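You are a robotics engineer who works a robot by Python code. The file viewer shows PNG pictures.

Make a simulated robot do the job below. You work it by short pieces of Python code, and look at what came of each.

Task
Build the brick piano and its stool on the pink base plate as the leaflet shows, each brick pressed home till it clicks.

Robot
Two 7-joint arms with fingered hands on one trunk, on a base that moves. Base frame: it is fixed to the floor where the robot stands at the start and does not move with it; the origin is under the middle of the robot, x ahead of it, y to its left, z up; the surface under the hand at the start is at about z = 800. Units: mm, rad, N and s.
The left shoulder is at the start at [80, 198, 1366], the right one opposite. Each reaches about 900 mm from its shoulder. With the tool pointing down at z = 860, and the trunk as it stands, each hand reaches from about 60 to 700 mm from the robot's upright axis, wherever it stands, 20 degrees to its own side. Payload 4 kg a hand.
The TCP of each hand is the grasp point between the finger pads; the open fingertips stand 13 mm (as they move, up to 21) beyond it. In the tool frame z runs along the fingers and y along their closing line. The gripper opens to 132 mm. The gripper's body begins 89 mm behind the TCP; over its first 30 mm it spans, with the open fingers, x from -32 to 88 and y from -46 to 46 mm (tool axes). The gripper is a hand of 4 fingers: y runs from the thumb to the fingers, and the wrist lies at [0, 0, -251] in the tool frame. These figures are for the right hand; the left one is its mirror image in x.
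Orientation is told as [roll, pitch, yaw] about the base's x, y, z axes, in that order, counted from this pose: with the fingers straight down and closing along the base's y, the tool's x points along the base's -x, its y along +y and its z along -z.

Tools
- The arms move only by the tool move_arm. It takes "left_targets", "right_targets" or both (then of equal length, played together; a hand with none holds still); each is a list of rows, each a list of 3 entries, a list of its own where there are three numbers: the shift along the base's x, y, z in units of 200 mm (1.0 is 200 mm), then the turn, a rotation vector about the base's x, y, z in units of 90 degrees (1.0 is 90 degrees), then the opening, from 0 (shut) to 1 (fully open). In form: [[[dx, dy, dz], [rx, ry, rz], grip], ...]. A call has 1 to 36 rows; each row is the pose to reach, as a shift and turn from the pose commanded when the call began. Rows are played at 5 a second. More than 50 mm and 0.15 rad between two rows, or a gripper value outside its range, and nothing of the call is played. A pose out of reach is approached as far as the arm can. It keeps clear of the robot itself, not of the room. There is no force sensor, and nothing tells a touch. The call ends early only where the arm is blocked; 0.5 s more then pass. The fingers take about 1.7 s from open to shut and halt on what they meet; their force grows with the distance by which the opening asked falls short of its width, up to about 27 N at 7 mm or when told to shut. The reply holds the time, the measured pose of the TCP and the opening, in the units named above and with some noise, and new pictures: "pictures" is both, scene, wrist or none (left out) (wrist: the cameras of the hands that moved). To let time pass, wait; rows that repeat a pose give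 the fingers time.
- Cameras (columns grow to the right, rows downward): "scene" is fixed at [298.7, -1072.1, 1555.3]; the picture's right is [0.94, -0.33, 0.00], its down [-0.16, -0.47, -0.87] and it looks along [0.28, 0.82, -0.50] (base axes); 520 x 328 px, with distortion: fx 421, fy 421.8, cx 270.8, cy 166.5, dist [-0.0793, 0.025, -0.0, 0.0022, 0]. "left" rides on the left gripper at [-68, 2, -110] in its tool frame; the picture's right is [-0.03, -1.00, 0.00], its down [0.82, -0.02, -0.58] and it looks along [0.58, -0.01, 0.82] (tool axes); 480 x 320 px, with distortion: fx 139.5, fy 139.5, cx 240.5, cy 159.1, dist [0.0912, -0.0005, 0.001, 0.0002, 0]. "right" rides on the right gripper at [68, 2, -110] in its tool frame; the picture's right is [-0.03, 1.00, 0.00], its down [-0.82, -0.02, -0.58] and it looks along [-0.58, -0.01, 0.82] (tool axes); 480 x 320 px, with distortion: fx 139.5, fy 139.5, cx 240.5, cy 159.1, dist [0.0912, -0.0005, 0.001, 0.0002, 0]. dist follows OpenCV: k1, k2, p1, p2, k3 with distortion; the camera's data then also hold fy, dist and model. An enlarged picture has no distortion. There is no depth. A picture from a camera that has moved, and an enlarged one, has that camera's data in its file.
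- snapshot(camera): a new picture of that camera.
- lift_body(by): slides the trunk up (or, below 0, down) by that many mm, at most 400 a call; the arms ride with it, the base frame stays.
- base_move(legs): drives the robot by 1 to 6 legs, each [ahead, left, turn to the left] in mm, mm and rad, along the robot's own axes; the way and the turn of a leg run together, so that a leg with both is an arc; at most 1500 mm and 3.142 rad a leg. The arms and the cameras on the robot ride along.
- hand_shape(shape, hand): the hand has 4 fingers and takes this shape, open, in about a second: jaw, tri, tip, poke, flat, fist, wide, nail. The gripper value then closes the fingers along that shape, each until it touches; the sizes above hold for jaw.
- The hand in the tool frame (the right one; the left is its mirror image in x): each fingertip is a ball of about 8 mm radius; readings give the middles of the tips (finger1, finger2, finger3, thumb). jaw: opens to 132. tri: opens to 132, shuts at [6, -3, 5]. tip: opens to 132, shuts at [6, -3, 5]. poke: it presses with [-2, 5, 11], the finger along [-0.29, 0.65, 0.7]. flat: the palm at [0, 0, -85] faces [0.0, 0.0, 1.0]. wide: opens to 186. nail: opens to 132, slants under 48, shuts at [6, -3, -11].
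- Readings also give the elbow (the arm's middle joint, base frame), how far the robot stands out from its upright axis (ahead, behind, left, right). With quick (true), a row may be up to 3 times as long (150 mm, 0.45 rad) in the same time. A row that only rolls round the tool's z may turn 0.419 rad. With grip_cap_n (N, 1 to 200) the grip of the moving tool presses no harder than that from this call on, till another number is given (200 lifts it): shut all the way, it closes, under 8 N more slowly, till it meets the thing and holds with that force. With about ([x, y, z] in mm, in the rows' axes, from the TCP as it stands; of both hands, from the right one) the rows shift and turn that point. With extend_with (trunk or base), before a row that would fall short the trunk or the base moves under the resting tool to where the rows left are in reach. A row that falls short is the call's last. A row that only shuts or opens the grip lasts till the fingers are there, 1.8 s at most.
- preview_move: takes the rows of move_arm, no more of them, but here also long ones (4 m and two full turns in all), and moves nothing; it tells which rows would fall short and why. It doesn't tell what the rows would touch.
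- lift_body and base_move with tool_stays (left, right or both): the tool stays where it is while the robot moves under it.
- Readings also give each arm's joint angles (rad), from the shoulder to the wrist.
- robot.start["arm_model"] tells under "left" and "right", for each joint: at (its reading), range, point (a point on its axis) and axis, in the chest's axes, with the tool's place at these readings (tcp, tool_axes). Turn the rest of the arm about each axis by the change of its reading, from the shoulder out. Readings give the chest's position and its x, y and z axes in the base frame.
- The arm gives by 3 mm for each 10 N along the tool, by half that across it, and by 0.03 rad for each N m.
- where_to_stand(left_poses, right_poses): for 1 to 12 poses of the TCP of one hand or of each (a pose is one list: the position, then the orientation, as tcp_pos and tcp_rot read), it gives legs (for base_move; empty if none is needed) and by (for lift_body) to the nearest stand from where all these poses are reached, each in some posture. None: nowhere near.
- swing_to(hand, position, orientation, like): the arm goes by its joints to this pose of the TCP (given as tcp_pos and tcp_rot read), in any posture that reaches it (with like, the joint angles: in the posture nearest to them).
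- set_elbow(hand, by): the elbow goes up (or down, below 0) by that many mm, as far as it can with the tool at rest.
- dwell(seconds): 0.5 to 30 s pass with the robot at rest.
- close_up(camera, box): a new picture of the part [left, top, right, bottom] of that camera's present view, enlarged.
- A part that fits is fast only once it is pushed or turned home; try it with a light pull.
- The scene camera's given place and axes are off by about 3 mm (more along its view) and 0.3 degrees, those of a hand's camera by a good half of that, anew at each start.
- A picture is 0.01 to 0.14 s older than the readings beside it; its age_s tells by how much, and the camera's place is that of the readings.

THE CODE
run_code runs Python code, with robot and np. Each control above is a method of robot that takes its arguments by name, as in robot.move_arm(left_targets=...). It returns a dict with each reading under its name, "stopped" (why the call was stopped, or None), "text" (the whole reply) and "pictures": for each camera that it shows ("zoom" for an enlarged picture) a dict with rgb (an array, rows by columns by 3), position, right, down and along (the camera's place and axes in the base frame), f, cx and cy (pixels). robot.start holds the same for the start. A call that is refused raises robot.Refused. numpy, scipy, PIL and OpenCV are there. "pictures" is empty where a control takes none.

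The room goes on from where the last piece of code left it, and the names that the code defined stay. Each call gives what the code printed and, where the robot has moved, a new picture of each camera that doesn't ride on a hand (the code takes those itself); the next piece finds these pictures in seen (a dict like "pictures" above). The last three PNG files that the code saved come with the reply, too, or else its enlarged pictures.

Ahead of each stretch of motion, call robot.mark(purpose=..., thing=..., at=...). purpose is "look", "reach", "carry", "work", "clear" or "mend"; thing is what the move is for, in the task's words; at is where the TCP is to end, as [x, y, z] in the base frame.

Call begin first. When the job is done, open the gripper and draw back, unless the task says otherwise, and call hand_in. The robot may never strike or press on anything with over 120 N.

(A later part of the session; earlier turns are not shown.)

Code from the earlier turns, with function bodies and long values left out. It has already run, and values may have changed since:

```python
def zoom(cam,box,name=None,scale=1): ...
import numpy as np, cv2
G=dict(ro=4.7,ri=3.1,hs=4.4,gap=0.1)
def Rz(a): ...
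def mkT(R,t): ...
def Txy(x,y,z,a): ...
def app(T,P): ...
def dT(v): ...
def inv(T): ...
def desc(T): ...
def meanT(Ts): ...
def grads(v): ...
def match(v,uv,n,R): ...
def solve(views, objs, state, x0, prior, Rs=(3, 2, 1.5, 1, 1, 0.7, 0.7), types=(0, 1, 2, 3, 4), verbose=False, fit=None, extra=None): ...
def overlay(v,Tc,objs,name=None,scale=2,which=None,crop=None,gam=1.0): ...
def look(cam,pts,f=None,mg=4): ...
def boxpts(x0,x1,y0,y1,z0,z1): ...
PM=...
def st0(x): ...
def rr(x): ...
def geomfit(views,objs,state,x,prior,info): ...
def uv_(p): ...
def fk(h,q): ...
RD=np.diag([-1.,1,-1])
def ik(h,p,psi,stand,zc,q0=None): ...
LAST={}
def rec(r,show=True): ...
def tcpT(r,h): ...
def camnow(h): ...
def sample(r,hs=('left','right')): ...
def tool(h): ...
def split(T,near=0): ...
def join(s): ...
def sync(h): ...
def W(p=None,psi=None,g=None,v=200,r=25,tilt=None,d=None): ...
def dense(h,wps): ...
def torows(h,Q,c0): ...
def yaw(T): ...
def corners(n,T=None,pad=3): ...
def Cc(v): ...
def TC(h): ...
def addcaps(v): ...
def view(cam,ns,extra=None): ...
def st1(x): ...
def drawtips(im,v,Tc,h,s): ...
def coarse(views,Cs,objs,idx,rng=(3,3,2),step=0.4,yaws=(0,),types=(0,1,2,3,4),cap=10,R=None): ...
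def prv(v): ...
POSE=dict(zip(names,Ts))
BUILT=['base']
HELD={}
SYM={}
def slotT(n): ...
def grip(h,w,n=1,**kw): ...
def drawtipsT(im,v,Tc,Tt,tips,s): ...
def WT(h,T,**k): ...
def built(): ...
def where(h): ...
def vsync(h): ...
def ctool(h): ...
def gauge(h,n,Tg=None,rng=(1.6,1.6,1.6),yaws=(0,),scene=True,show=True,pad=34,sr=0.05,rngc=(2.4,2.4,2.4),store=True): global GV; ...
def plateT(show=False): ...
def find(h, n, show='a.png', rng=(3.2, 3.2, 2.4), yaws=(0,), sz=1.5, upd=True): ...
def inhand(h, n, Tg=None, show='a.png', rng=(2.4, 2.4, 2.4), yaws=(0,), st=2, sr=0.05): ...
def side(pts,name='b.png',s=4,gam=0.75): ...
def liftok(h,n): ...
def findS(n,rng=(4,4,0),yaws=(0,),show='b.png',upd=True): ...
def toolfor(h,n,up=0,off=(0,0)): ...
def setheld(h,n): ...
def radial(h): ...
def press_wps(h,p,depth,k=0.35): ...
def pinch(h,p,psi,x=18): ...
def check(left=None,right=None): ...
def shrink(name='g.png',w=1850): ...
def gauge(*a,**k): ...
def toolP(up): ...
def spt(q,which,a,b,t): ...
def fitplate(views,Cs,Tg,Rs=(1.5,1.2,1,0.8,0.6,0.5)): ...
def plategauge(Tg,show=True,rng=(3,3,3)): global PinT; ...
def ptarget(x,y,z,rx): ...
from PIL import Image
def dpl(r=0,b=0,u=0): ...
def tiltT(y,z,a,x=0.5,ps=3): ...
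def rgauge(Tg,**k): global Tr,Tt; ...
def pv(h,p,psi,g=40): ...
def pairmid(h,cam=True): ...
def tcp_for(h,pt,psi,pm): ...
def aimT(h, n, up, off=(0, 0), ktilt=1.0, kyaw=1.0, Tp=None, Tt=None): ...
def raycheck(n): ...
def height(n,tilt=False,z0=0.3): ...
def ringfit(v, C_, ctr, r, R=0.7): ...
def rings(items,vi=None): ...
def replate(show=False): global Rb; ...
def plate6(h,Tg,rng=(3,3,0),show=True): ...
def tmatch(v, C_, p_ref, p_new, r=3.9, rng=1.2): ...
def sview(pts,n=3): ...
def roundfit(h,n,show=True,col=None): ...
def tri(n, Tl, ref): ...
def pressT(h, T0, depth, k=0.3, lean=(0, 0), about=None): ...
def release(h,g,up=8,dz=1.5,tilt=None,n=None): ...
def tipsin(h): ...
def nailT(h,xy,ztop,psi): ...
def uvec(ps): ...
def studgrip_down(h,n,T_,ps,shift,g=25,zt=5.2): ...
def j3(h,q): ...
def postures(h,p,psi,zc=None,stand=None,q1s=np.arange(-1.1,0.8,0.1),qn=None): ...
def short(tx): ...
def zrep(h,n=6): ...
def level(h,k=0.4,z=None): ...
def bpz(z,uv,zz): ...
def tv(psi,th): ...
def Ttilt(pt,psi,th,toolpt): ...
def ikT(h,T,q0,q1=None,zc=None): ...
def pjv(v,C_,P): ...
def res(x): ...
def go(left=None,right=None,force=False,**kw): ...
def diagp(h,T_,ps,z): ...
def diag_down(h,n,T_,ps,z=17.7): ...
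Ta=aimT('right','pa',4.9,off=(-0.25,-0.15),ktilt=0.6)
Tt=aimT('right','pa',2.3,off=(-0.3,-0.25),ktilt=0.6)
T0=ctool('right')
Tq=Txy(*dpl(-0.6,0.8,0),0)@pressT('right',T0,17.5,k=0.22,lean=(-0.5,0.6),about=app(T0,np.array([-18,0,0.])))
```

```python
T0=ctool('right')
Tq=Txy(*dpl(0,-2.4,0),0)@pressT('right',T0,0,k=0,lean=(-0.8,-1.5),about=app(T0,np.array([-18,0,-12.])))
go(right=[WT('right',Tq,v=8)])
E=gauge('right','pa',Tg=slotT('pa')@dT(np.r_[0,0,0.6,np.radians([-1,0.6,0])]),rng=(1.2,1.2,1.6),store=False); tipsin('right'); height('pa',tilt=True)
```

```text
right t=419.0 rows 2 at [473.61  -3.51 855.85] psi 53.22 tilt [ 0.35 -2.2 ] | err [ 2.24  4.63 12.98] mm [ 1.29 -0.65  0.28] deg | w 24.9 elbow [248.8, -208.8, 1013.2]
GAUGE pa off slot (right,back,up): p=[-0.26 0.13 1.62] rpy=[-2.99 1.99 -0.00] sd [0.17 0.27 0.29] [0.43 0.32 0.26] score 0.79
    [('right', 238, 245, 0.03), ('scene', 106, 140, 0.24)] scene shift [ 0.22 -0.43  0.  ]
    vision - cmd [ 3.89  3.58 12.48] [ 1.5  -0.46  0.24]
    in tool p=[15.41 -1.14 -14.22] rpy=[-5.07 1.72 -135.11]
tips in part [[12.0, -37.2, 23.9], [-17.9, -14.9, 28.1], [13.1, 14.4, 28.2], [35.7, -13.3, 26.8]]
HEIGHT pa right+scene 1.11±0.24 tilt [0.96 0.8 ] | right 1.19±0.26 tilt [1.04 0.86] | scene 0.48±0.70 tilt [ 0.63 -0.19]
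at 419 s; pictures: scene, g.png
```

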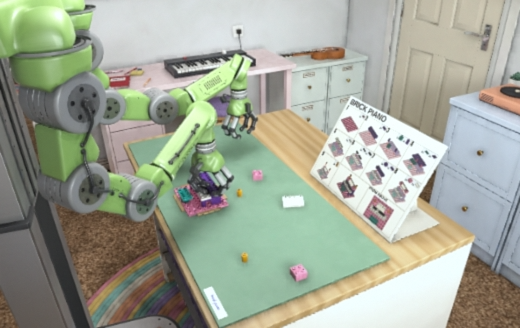

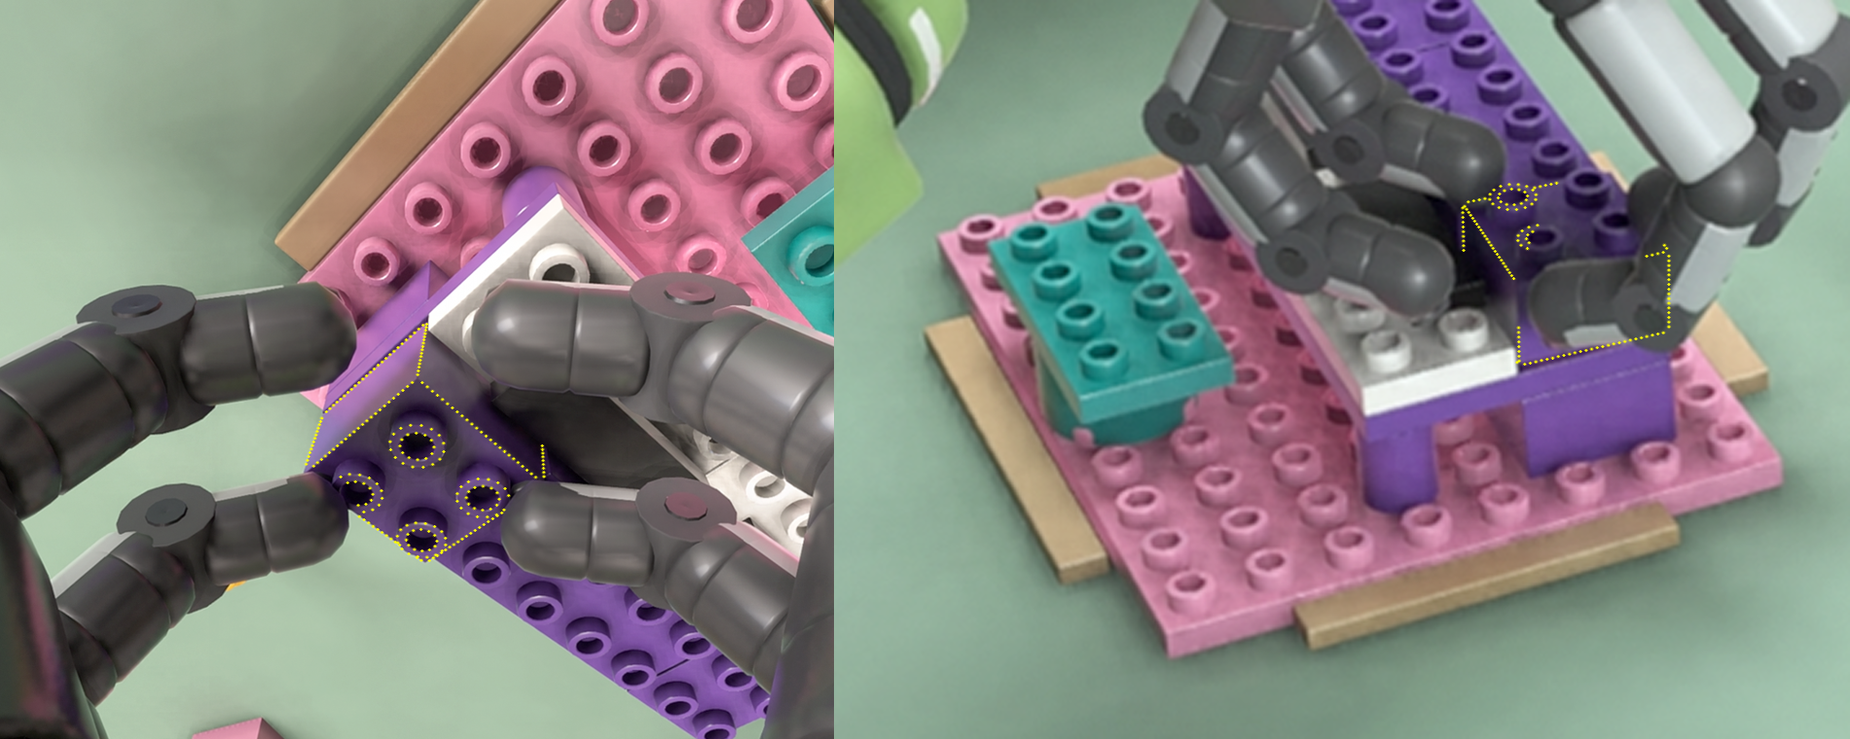

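```python
z=zoom('scene',[200,178,232,204]); im=(255*(z['rgb']/255.)**0.55).astype(np.uint8); Image.fromarray(im).resize((im.shape[1]*5//2,im.shape[0]*5//2),Image.LANCZOS).save('a.png')
z=zoom('right',[205,130,275,195]); im=(255*(z['rgb']/255.)**0.5).astype(np.uint8); Image.fromarray(im).resize((im.shape[1]*5//2,im.shape[0]*5//2),Image.LANCZOS).save('b.png')
print(LAST['right_fingertips'])
s=vsync('right'); print(np.round(app(inv(POSE['base'])@join(s),np.array(LAST['right_fingertips'],float)),1))
```

```text
[[18.3, 14.6, -12.5], [-18.7, 19.6, -15.6], [-17.4, -22.9, -12.2], [18.2, -19.2, -12.6]]
    vision - cmd [ 3.89  3.58 12.48] [ 1.5  -0.46  0.24]
[[60.6 -3.8 59. ]
 [30.9 18.7 63. ]
 [61.8 48.  60.6]
 [84.4 20.2 59.8]]
at 419 s; pictures: a.png, b.png
```

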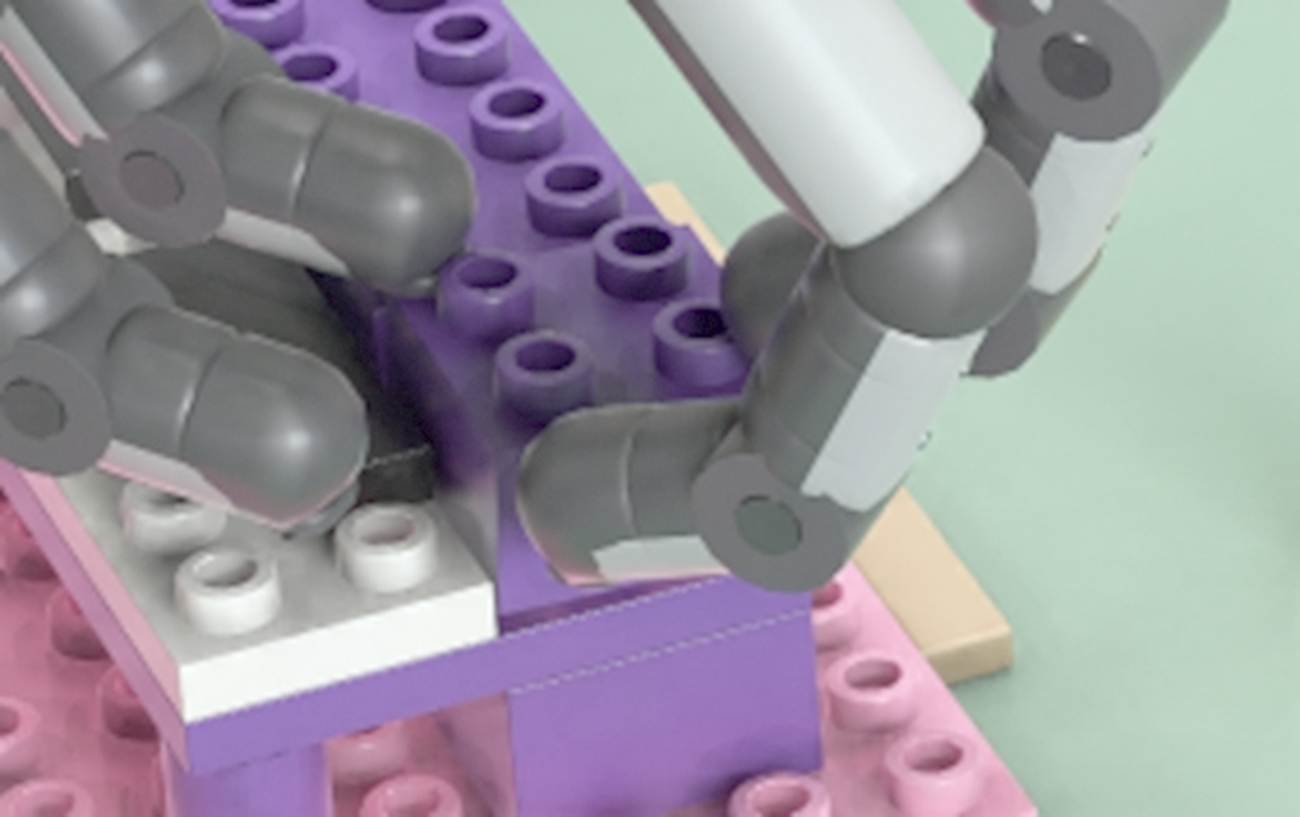

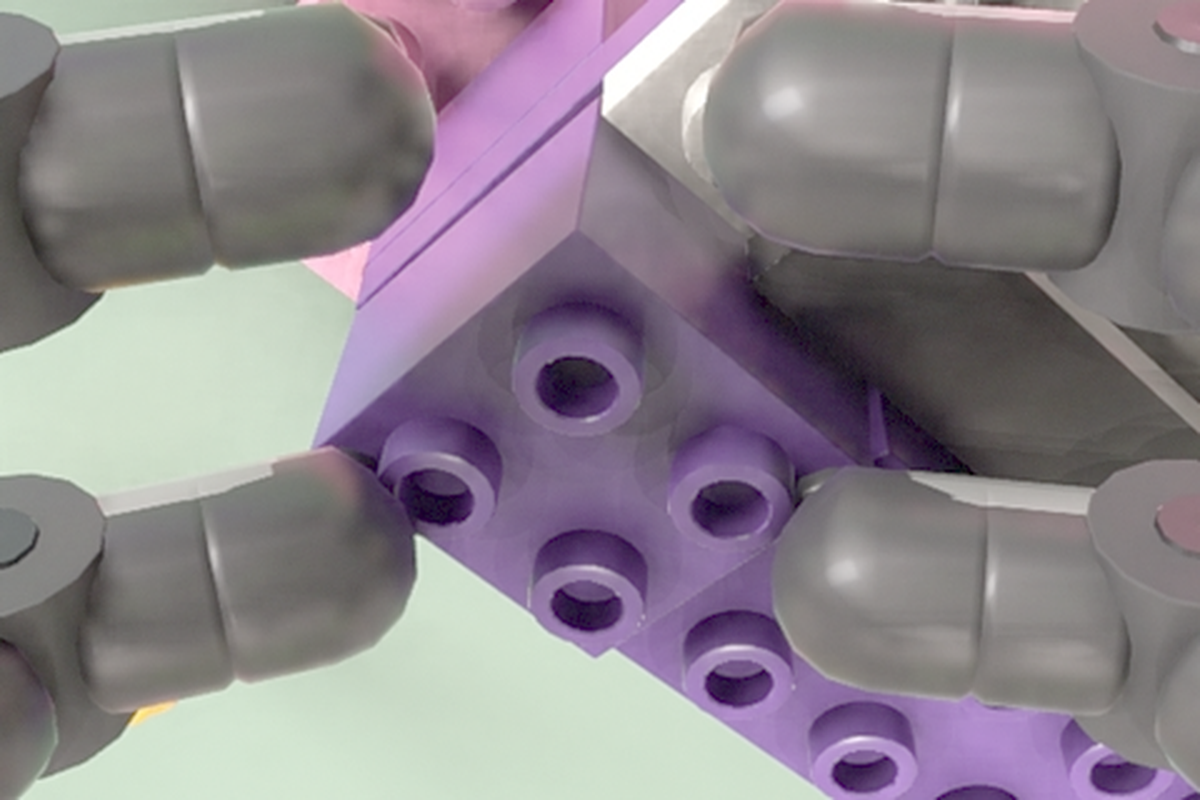

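```python
robot.mark(purpose='mend',thing='second purple 2x2 brick',at=[float(x) for x in tool('right')[:3,3]])
release('right',30,up=0,dz=1.8)
HELD['right']=None
pw=yaw(POSE['base'])+135
Tn=mkT(Rz(np.radians(pw))@RD,slotT('pa')[:3,3]-19.3*uvec(pw)+[0,0,17.5])
go(right=[W(d=[0,0,7],v=30,r=2),W(Tn[:3,3]+[0,0,5.5],psi=pw,tilt=[0,0],v=25)])
E=gauge('right','pa',Tg=slotT('pa')@dT(np.r_[0,0,1.6,np.radians([-3,1.9,0])]),rng=(0.8,0.8,1.2),store=True)
print(np.round(app(inv(POSE['base'])@ctool('right'),np.array(LAST['right_fingertips'],float)),1))
```

```text
vision - cmd [ 3.89  3.58 12.48] [ 1.5  -0.46  0.24]
right t=419.6 rows 2 at [476.34  -3.4  856.9 ] psi 53.13 tilt [ 0.76 -1.91] | err [ 1.09  1.16 -0.23] mm [0.2  0.1  0.18] deg | w 23.4 elbow [253.2, -211.6, 1013.4]
[[18.4, 22.9, -10.9], [-18.3, 21.1, -11.6], [-18.1, -22.9, -11.1], [18.3, -24.3, -10.9]]
right t=421.6 rows 2 at [474.15  -7.88 860.23] psi 53.55 tilt [0.08 0.2 ] | err [-0.07  0.62 -2.76] mm [0.08 0.2  0.4 ] deg | w 31.0 elbow [255.7, -208.0, 1020.5]
GAUGE pa off slot (right,back,up): p=[-0.23 -0.02 1.76] rpy=[-3.00 1.91 -0.02] sd [0.17 0.25 0.26] [0.43 0.33 0.27] score 0.87
    [('right', 256, 261, 0.04), ('scene', 163, 184, 0.22)] scene shift [ 0.36 -0.25 -0.  ]
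    vision - cmd [-0.4  -0.3  -0.92] [0.08 0.22 0.55]
    in tool p=[19.95 -0.23 -20.30] rpy=[-2.79 1.79 -135.57]
[[ 59.  -11.3  65.1]
 [ 31.3  11.9  63.6]
 [ 65.   47.   65.1]
 [ 92.   22.5  64.9]]
at 422 s; pictures: scene, g.png
```

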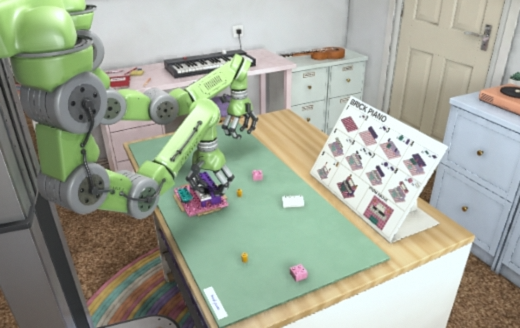

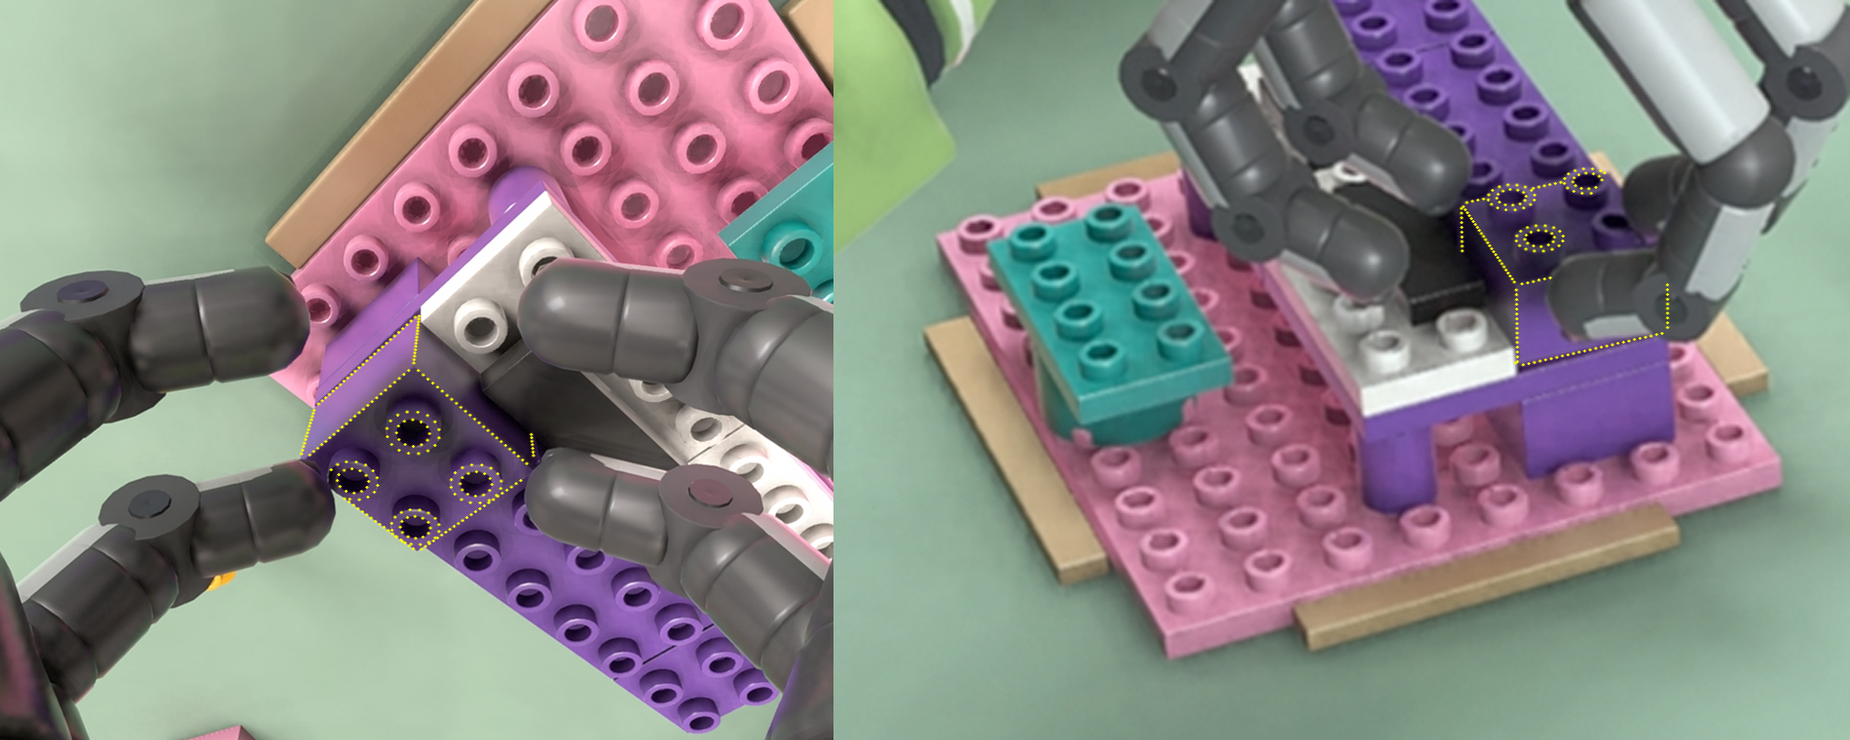

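```python
Tl=GV[2]; topc=app(Tl,np.array([0,0,19.2])); 
T0=mkT(Rz(np.radians(pw))@RD,topc-18.9*uvec(pw)+[0,0,-1.0])
go(right=[WT('right',T0,g=27.5,v=10)],grip_cap_n=6)
Tq=pressT('right',T0,17,k=0.3,lean=(-0.3,-0.3),about=app(T0,np.array([-18,0,0.])))
go(right=[WT('right',Tq,v=22)])
E=gauge('right','pa',Tg=slotT('pa')@dT(np.r_[0,0,0.3,np.radians([-0.6,0.3,0])]),rng=(1.2,1.2,1.6),store=False); height('pa',tilt=True)
print(LAST['right_fingertips']); s=vsync('right'); print(np.round(app(inv(POSE['base'])@join(s),np.array(LAST['right_fingertips'],float)),1))
```

```text
right t=422.5 rows 2 at [474.77  -7.52 860.66] psi 53.19 tilt [-0.01  0.31] | err [-0.73  0.92  0.75] mm [-0.01  0.31  0.04] deg | w 26.8 elbow [255.4, -205.6, 1023.4]
right t=424.0 rows 5 at [474.34  -7.34 853.75] psi 53.09 tilt [ 0.75 -1.1 ] | err [ 2.55  4.6  10.84] mm [ 1.01 -0.76 -0.06] deg | w 28.5 elbow [252.9, -212.6, 1015.6]
GAUGE pa off slot (right,back,up): p=[0.10 -0.06 -0.01] rpy=[-0.06 0.24 0.15] sd [0.25 0.32 0.33] [0.47 0.38 0.29] score 0.80
    [('right', 218, 221, 0.05), ('scene', 122, 152, 0.17)] scene shift [ 0.38 -0.31  0.  ]
    vision - cmd [ 2.2   3.9  11.17] [ 1.14 -0.71  0.1 ]
    in tool p=[18.62 -0.45 -14.54] rpy=[-1.23 -0.49 -134.94]
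HEIGHT pa right+scene -0.10±0.13 tilt [-0.06  0.35] | right -0.10±0.14 tilt [-0.08  0.36] | scene -0.26±0.48 tilt [-0.01 -0.3 ]
[[18.5, 21.5, -9.9], [-19.0, 20.4, -13.4], [-18.0, -22.2, -11.5], [18.3, -21.4, -11.4]]
    vision - cmd [ 2.2   3.9  11.17] [ 1.14 -0.71  0.1 ]
[[ 59.2 -10.3  55.4]
 [ 33.5  16.9  59.8]
 [ 64.2  46.4  58.1]
 [ 89.4  20.2  57.2]]
at 424 s; pictures: scene, g.png
```

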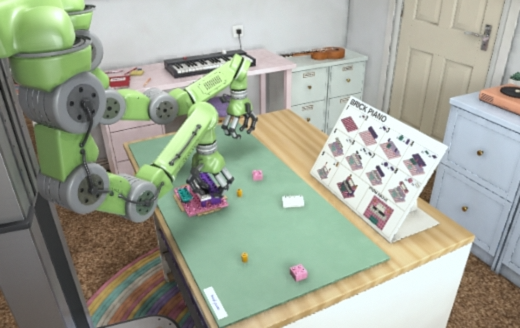

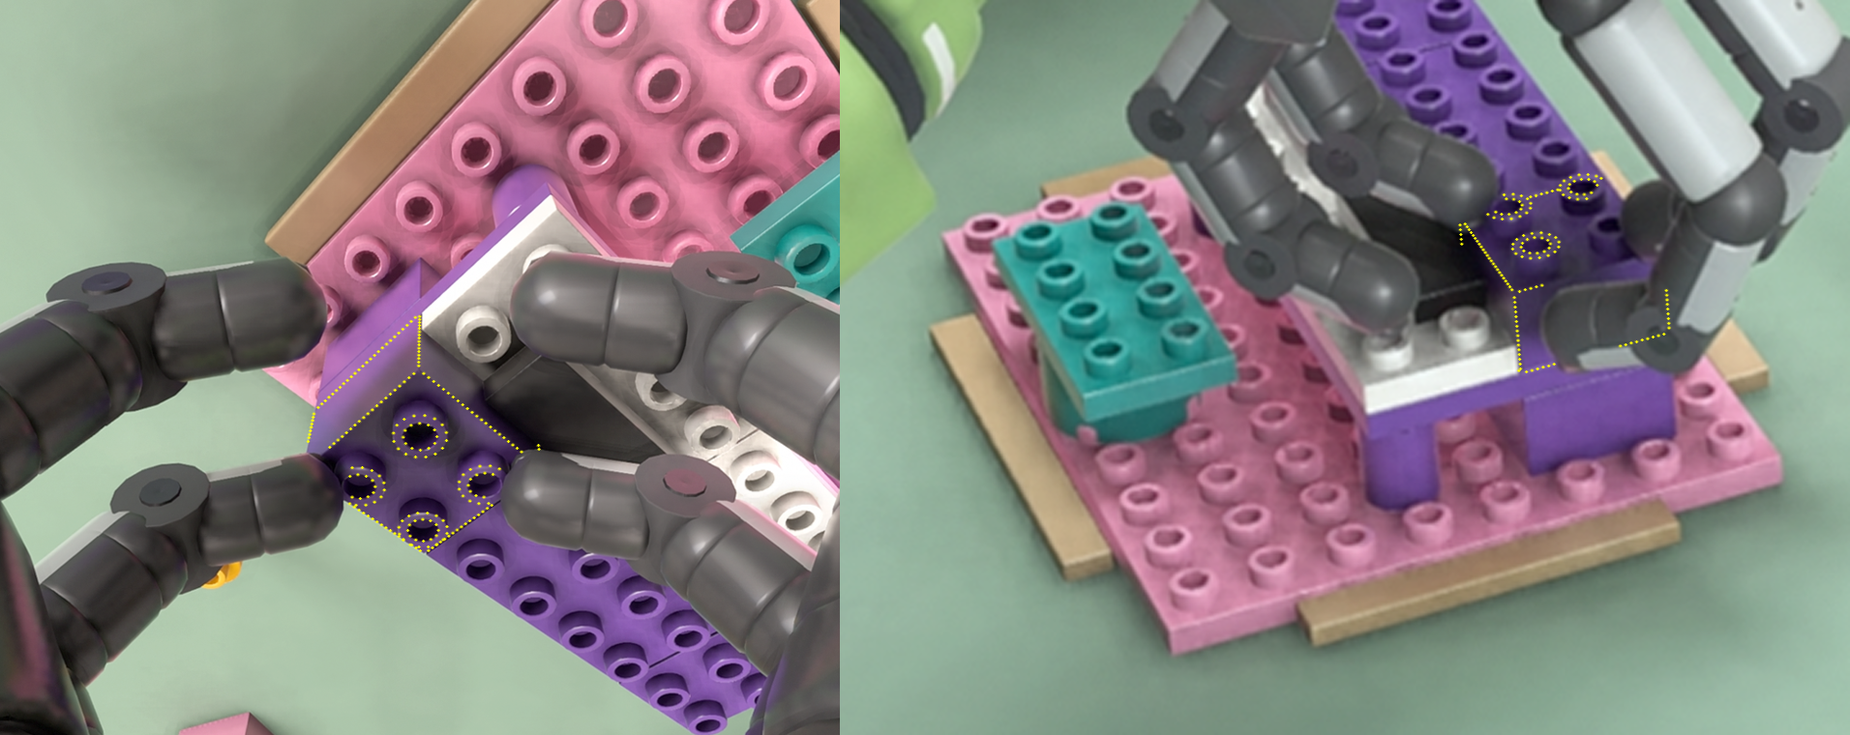

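```python
robot.mark(purpose='clear',thing='second purple 2x2 brick',at=[float(x) for x in tool('right')[:3,3]+[0,0,14]])
release('right',33,up=11,dz=3.0)
replate()
E=gauge('right','pa',Tg=slotT('pa'),rng=(0.8,0.8,0.8),store=False,show=False); height('pa',tilt=True)
BUILT.append('pa')
z=zoom('scene',[196,168,236,204]); im=(255*(z['rgb']/255.)**0.6).astype(np.uint8); Image.fromarray(im).resize((im.shape[1]*2,im.shape[0]*2),Image.LANCZOS).save('a.png')
T_=findS('slope',show='b.png'); print({k:v for k,v in PM['slope'].items()})
```

```text
vision - cmd [ 2.2   3.9  11.17] [ 1.14 -0.71  0.1 ]
right t=424.9 rows 2 at [474.89  -6.93 858.33] psi 52.90 tilt [ 1.15 -1.09] | err [0.9  1.12 1.25] mm [ 0.26 -0.04 -0.24] deg | w 25.1 elbow [248.4, -210.2, 1014.5]
[[17.8, 24.7, -10.0], [-17.4, 26.2, -10.2], [-17.9, -24.5, -9.1], [17.9, -24.4, -10.8]]
right t=426.8 rows 2 at [474.02  -5.68 868.03] psi 52.76 tilt [ 1.07 -0.92] | err [ 0.03  2.36 -0.05] mm [ 0.19  0.12 -0.39] deg | w 33.5 elbow [251.6, -208.7, 1020.5]
plate moved [-0.28  0.62] deg 0.07 score 0.84 vs home p=[0.09 0.56 0.00] rpy=[0.00 0.00 0.05]
GAUGE pa off slot (right,back,up): p=[-0.18 0.06 -0.26] rpy=[-0.10 0.22 0.04] sd [0.27 0.31 0.35] [0.49 0.44 0.31] score 0.80
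    [('right', 246, 255, 0.05), ('scene', 102, 139, 0.18)] scene shift [-0.02  0.13 -0.  ]
    vision - cmd [-0.63  1.76  0.02] [ 0.37  0.18 -0.18]
    in tool p=[17.86 -1.34 -28.86] rpy=[-1.14 -0.90 -134.70]
HEIGHT pa right+scene -0.14±0.16 tilt [-0.09 -0.05] | right -0.14±0.17 tilt [-0.1  -0.05] | scene 0.38±0.52 tilt [ 0.5  -0.26]
 view 0 obj 0 n 276 / 400 med 0.29 px (0.15 mm)
scene slope p=[713.36 -77.54 807.99] rpy=[0.00 0.00 -13.25] moved [0.1  0.31] score 0.74
{'kind': 'slope', 'nx': 4, 'ny': 2, 'h': 19.2, 'studs': array([[-24.,   8.],
       [ -8.,   8.],
       [  8.,   8.],
       [ 24.,   8.]])}
at 427 s; pictures: scene, a.png, b.png
```

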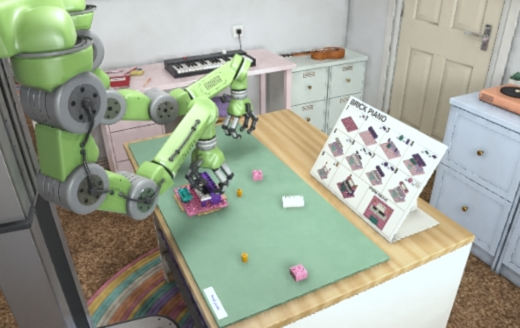

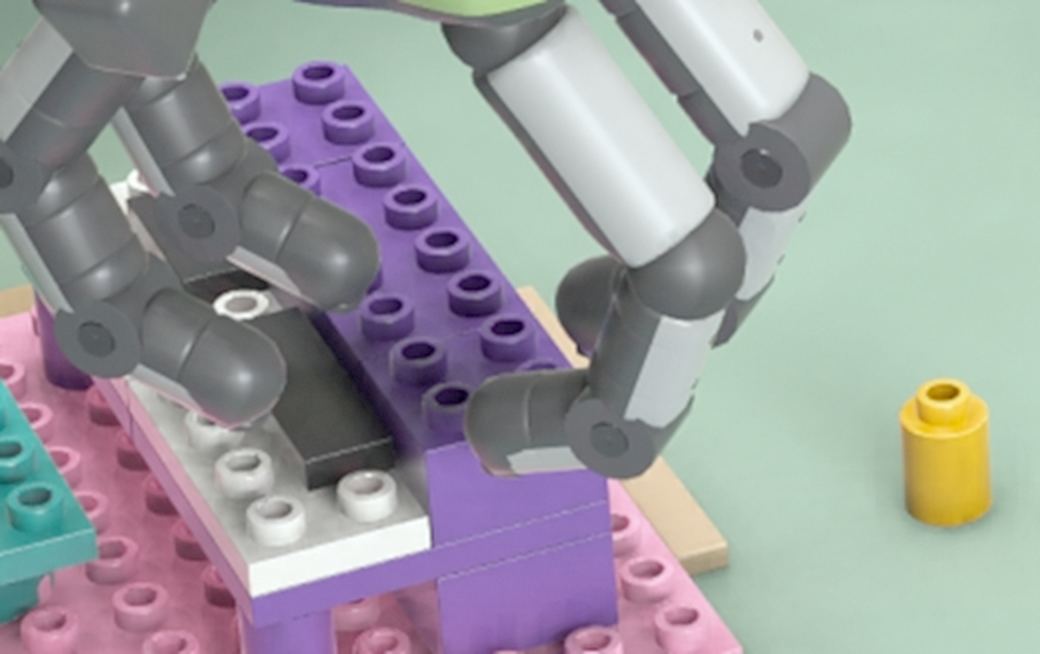

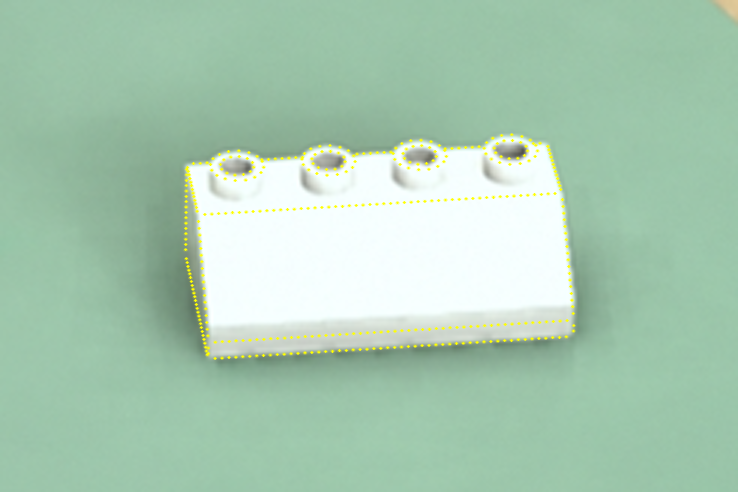

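```python
PM['slope']['lip']=6.4
T_=findS('slope',show='b.png')
ps=yaw(T_)+180; p=app(T_,np.array([-8,8,17.7])); print(ps,p)
robot.mark(purpose='reach',thing='white 2x4 slope',at=[float(x) for x in p])
go(right=[W(d=[12,-6,16],tilt=[0,0],v=80,r=12),W(p+[-15,3,48],psi=ps,g=12,v=200,r=22),W(p+[0,0,17],v=50)])
TB=find('right','slope',rng=(4,4,2.4))
```

```text
view 0 obj 0 n 285 / 400 med 0.32 px (0.16 mm)
scene slope p=[713.32 -77.59 807.99] rpy=[0.00 0.00 -13.27] moved [-0.03 -0.05] score 0.75
166.73430970122794 [707.37089863 -67.96803715 825.68522276]
right t=431.1 rows 19 at [707.07 -65.14 841.04] psi 166.37 tilt [ 0.26 -0.13] | err [-0.31  2.82 -1.65] mm [ 0.26 -0.13 -0.37] deg | w 11.9 elbow [419.6, -183.1, 1117.7]
 view 0 obj 0 n 288 / 332 med 0.29 px (0.05 mm)
found slope p=[711.25 -78.84 808.34] rpy=[0.00 0.00 -13.53] vs map [-2.07 -1.24  0.35] cmd-rep [ 0.31 -2.82  1.65] sd [0.11 0.06 0.27 0.  ] score 0.78
at 431 s; pictures: scene, b.png, a.png
```

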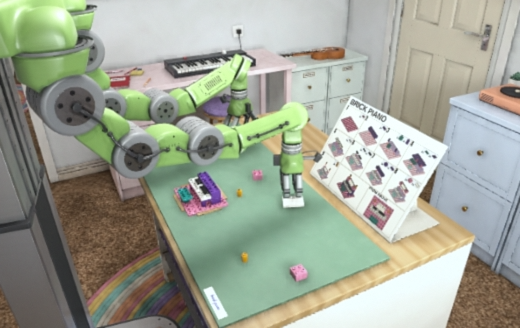

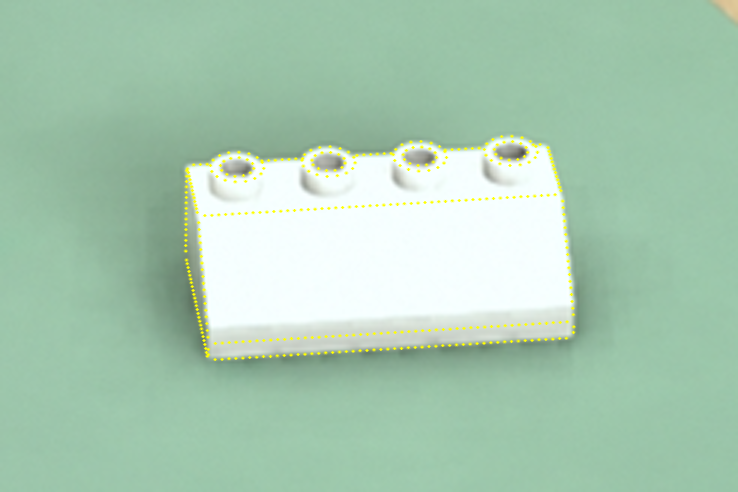

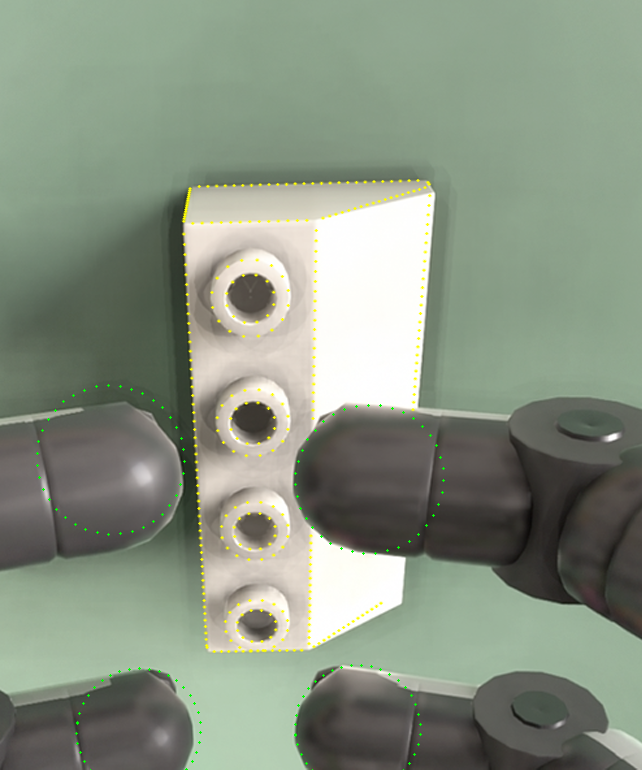

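```python
G['lip']=6.4
POSE['slope']=TB.copy()
TB=find('right','slope',rng=(2,2,1.6),show=None)
ps=yaw(TB)+180; p=app(TB,np.array([-7.6,8,17.7]))-0.3*radial('right')
go(right=[W(p+[0,0,6],psi=ps,tilt=[0,0],v=30,r=1),W(p,v=18)])
T=inhand('right','slope',TB,rng=(2,2,2.4),show='b.png',sr=0.02); tipsin('right')
```

```text
view 0 obj 0 n 295 / 332 med 0.74 px (0.12 mm)
found slope p=[713.20 -79.39 810.88] rpy=[0.00 0.00 -13.30] vs map [ 1.94 -0.56  2.54] cmd-rep [ 0.31 -2.82  1.65] sd [0.16 0.07 0.32 0.  ] score 0.63
right t=432.5 rows 4 at [708.43 -66.13 827.73] psi 166.90 tilt [-0.31  0.28] | err [ 1.07  3.84 -0.85] mm [-0.31  0.28  0.19] deg | w 11.9 elbow [423.3, -183.2, 1118.3]
 view 0 obj 0 n 290 / 297 med 0.29 px (0.05 mm)
held slope in tool p=[-5.59 8.62 -19.83] rpy=[-0.07 0.03 179.67] sd [0.13 0.11 0.23] [0.32 0.24 0.13] score 0.83
tips in part [[11.6, -5.5, 30.8], [-23.6, -5.9, 31.4], [-23.9, 22.2, 31.0], [13.8, 22.6, 29.5]]
at 433 s; pictures: scene, b.png
```

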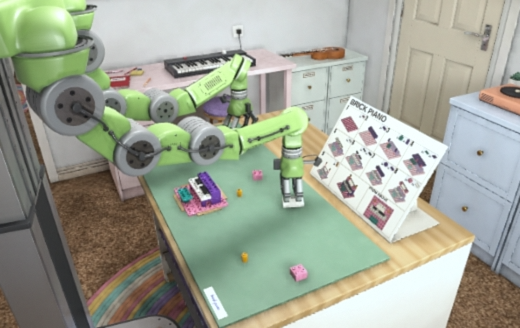

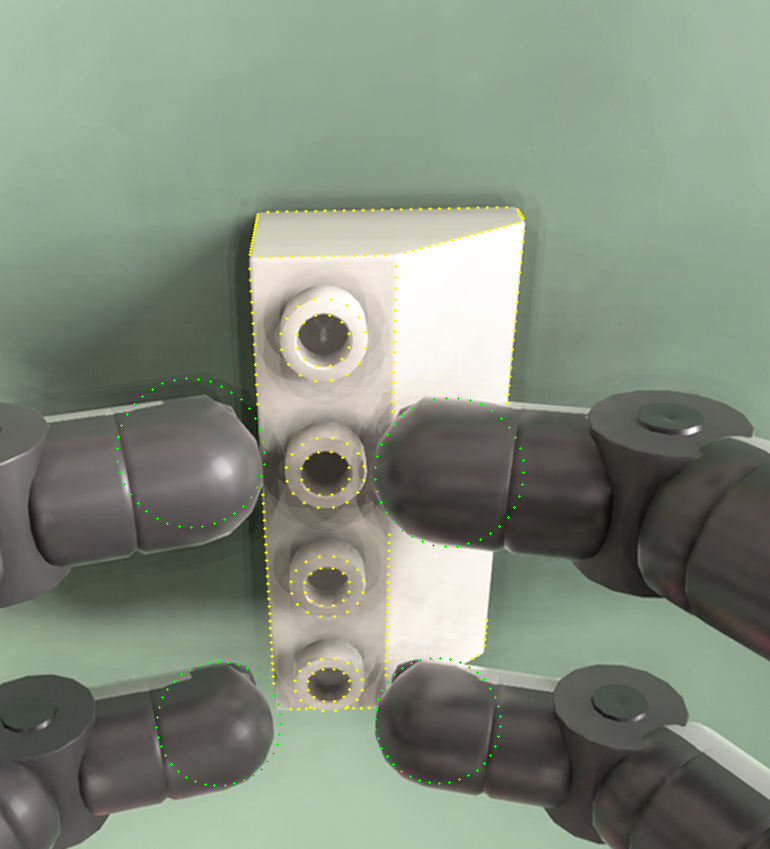

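```python
go(right=[W(d=2.2*uvec(ps)+0.4*uvec(ps+90)+[0,0,-2.1],v=12)])
T=inhand('right','slope',tool('right')@Txy(0,0,0,0)@inv(tool('right'))@ctool('right')@HELD['right'][1]@Txy(2.2,0.4,2.1,0),rng=(1.6,1.6,1.6),show=None,sr=0.02); tipsin('right')
Image.new('RGB',(8,8)).save('n.png')
```

```text
right t=433.1 rows 2 at [705.97 -67.8  826.95] psi 166.84 tilt [-0.32  0.21] | err [0.84 2.06 0.47] mm [-0.32  0.21  0.14] deg | w 11.9 elbow [420.4, -183.5, 1116.4]
 view 0 obj 0 n 285 / 294 med 0.31 px (0.05 mm)
held slope in tool p=[-6.88 7.78 -18.19] rpy=[-0.06 0.07 179.68] sd [0.12 0.11 0.23] [0.32 0.24 0.13] score 0.85
tips in part [[10.3, -6.4, 29.2], [-24.9, -6.8, 29.7], [-25.2, 21.4, 29.4], [12.5, 21.7, 27.8]]
at 433 s; pictures: scene, n.png
```

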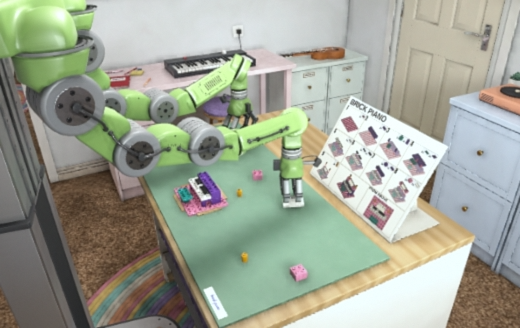

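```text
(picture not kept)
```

```python
go(right=[W(d=0.6*uvec(ps)+[0,0,-0.5],v=10)])
r=grip('right',0,grip_cap_n=6)
SYM['slope']=0
robot.mark(purpose='carry',thing='white 2x4 slope',at=[float(x) for x in toolfor('right','slope',0)[:3,3]])
go(right=[W(d=[0,0,10],v=30)])
T=inhand('right','slope',rng=(2,2,2.4),show='b.png'); tipsin('right'); print(desc(toolfor('right','slope',0)),LAST['right_fingertips'])
```

```text
right t=433.7 rows 1 at [705.55 -66.11 825.46] psi 166.86 tilt [-0.32  0.22] | err [ 1.01  3.6  -0.52] mm [-0.32  0.22  0.16] deg | w 11.9 elbow [420.4, -183.5, 1116.4]
right t=434.8 width 4.4 tips [[17.5, 10.1, -11.4], [-18.1, 10.2, -10.2], [-17.6, -10.3, -10.6], [19.0, -10.1, -11.6]] off [ 1.05  2.7  -0.38]
right t=435.6 rows 2 at [705.87 -68.27 836.08] psi 166.91 tilt [-0.32  0.15] | err [1.32 1.45 0.1 ] mm [-0.32  0.15  0.21] deg | w 4.2 elbow [422.9, -184.3, 1117.0]
 view 0 obj 0 n 230 / 235 med 0.27 px (0.04 mm)
held slope in tool p=[-7.41 8.14 -17.73] rpy=[-0.69 0.51 179.85] sd [0.12 0.13 0.25] [0.37 0.26 0.17] score 0.87
tips in part [[9.8, -2.3, 29.2], [-25.8, -2.5, 27.7], [-25.3, 18.0, 28.3], [11.3, 17.9, 29.6]]
p=[485.45 63.76 876.94] rpy=[-179.31 -0.51 -81.63] [[17.5, 10.1, -11.4], [-18.1, 10.2, -10.2], [-17.6, -10.3, -10.6], [19.0, -10.1, -11.6]]
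at 436 s; pictures: scene, b.png
```

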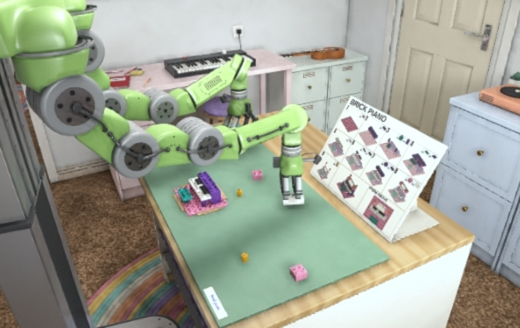

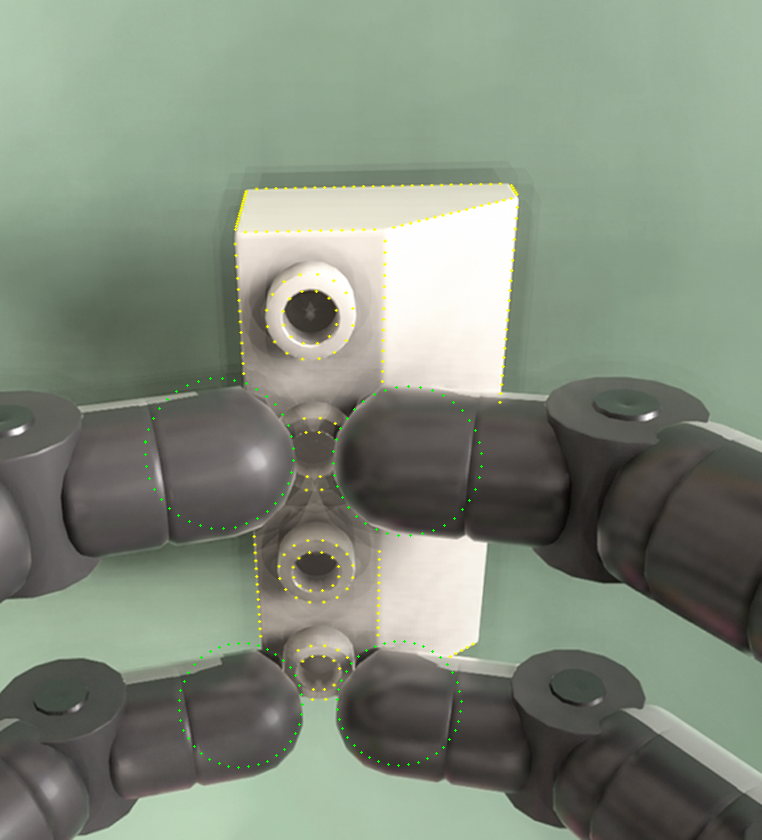

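```python
Tt=toolfor('right','slope',8.5); p=Tt[:3,3]
go(right=[W(d=[-14,8,30],v=80,r=20),W(p+[62,-36,12],psi=104,v=150,r=25),W(p+[6,-3,8],psi=98.4,v=110,r=6),WT('right',Tt,v=45)])
E=gauge('right','slope')
```

```text
right t=438.7 rows 14 at [486.35  65.54 885.09] psi 98.50 tilt [-0.22 -0.41] | err [ 0.9   1.78 -0.36] mm [0.19 0.35 0.13] deg | w 4.0 elbow [282.5, -159.2, 1059.5]
GAUGE slope off slot (right,back,up): p=[-0.33 0.65 8.05] rpy=[-0.27 -0.09 0.44] sd [0.11 0.13 0.22] [0.37 0.33 0.17] score 0.82
    [('right', 218, 238, 0.07), ('scene', 230, 295, 0.15)] scene shift [-0.13  0.11  0.01]
    vision - cmd [ 0.59  0.54 -0.6 ] [0.18 0.51 0.31]
    in tool p=[-7.57 8.03 -17.62] rpy=[-0.47 0.16 179.99]
at 439 s; pictures: scene, g.png
```

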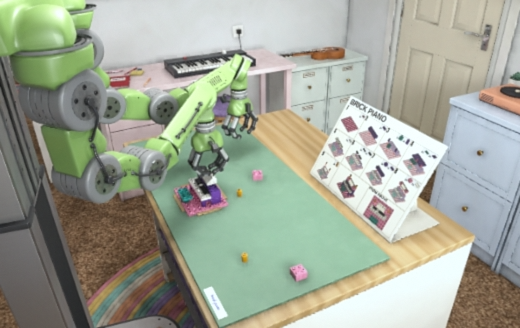

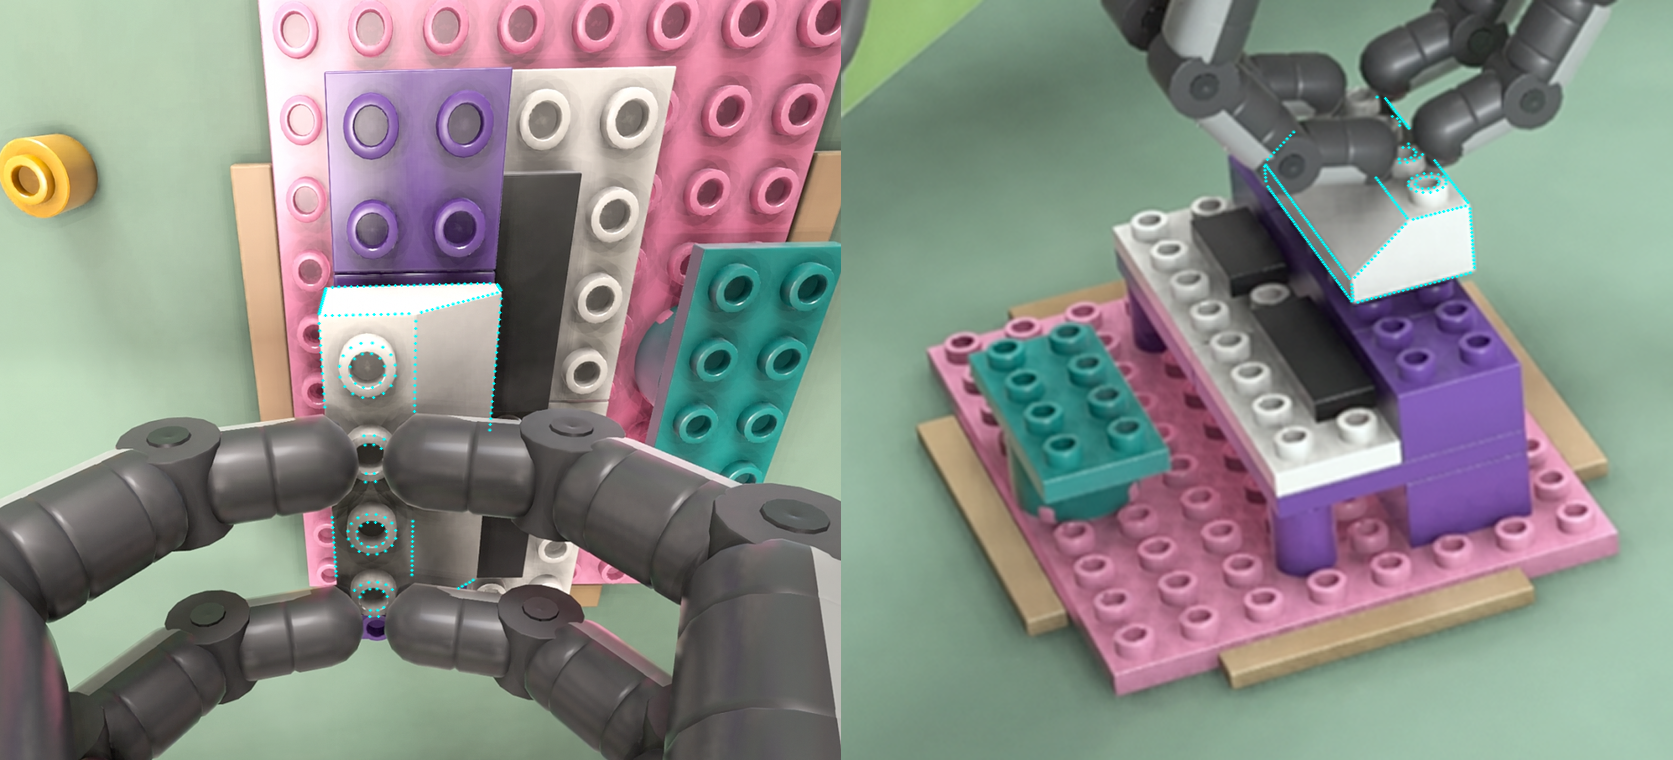

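```python
Tt=aimT('right','slope',5.1,off=(0.0,-0.1),ktilt=0.8)
go(right=[WT('right',Tt,v=15)])
E=gauge('right','slope',show=False); Image.new('RGB',(8,8)).save('n.png')
```

```text
right t=439.5 rows 2 at [485.54  65.6  882.03] psi 97.94 tilt [-0.33 -0.74] | err [0.2  1.82 0.08] mm [-0.21 -0.3  -0.29] deg | w 4.0 elbow [281.0, -157.8, 1055.0]
GAUGE slope off slot (right,back,up): p=[-0.50 0.69 5.89] rpy=[0.88 -0.17 -0.09] sd [0.11 0.12 0.22] [0.35 0.3  0.17] score 0.82
    [('right', 201, 236, 0.06), ('scene', 231, 293, 0.18)] scene shift [-0.13  0.19  0.  ]
    vision - cmd [0.42 0.68 0.69] [-0.24 -0.18 -0.1 ]
    in tool p=[-7.62 7.80 -17.54] rpy=[0.32 0.27 179.99]
at 439 s; pictures: scene, n.png
```

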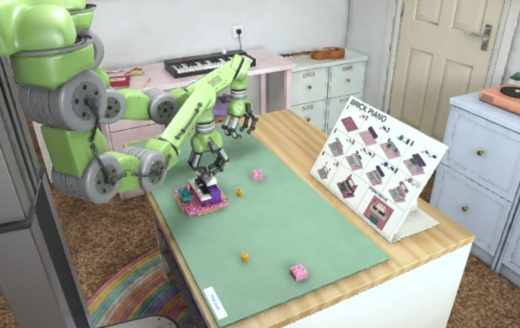

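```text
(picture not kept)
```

```python
Ta=aimT('right','slope',5.0,off=(0.25,-0.35),ktilt=0.5); Tt=aimT('right','slope',2.4,off=(0.3,-0.5),ktilt=0.5)
go(right=[WT('right',Ta,v=8,r=0.3),WT('right',Tt,v=12)])
E=gauge('right','slope',store=False)
```

```text
right t=440.2 rows 3 at [484.75  63.06 881.74] psi 97.97 tilt [-0.19 -0.24] | err [-0.08 -0.45  2.65] mm [ 0.14 -0.06 -0.26] deg | w 4.0 elbow [278.5, -161.1, 1054.8]
GAUGE slope off slot (right,back,up): p=[0.61 -0.53 4.00] rpy=[0.11 -0.72 -0.29] sd [0.11 0.13 0.21] [0.37 0.29 0.17] score 0.82
    [('right', 218, 237, 0.06), ('scene', 234, 298, 0.18)] scene shift [-0.14  0.22  0.  ]
    vision - cmd [ 0.13 -0.36  1.81] [ 0.14  0.09 -0.07]
    in tool p=[-7.61 7.87 -17.73] rpy=[0.05 -0.52 179.77]
at 440 s; pictures: scene, g.png
```

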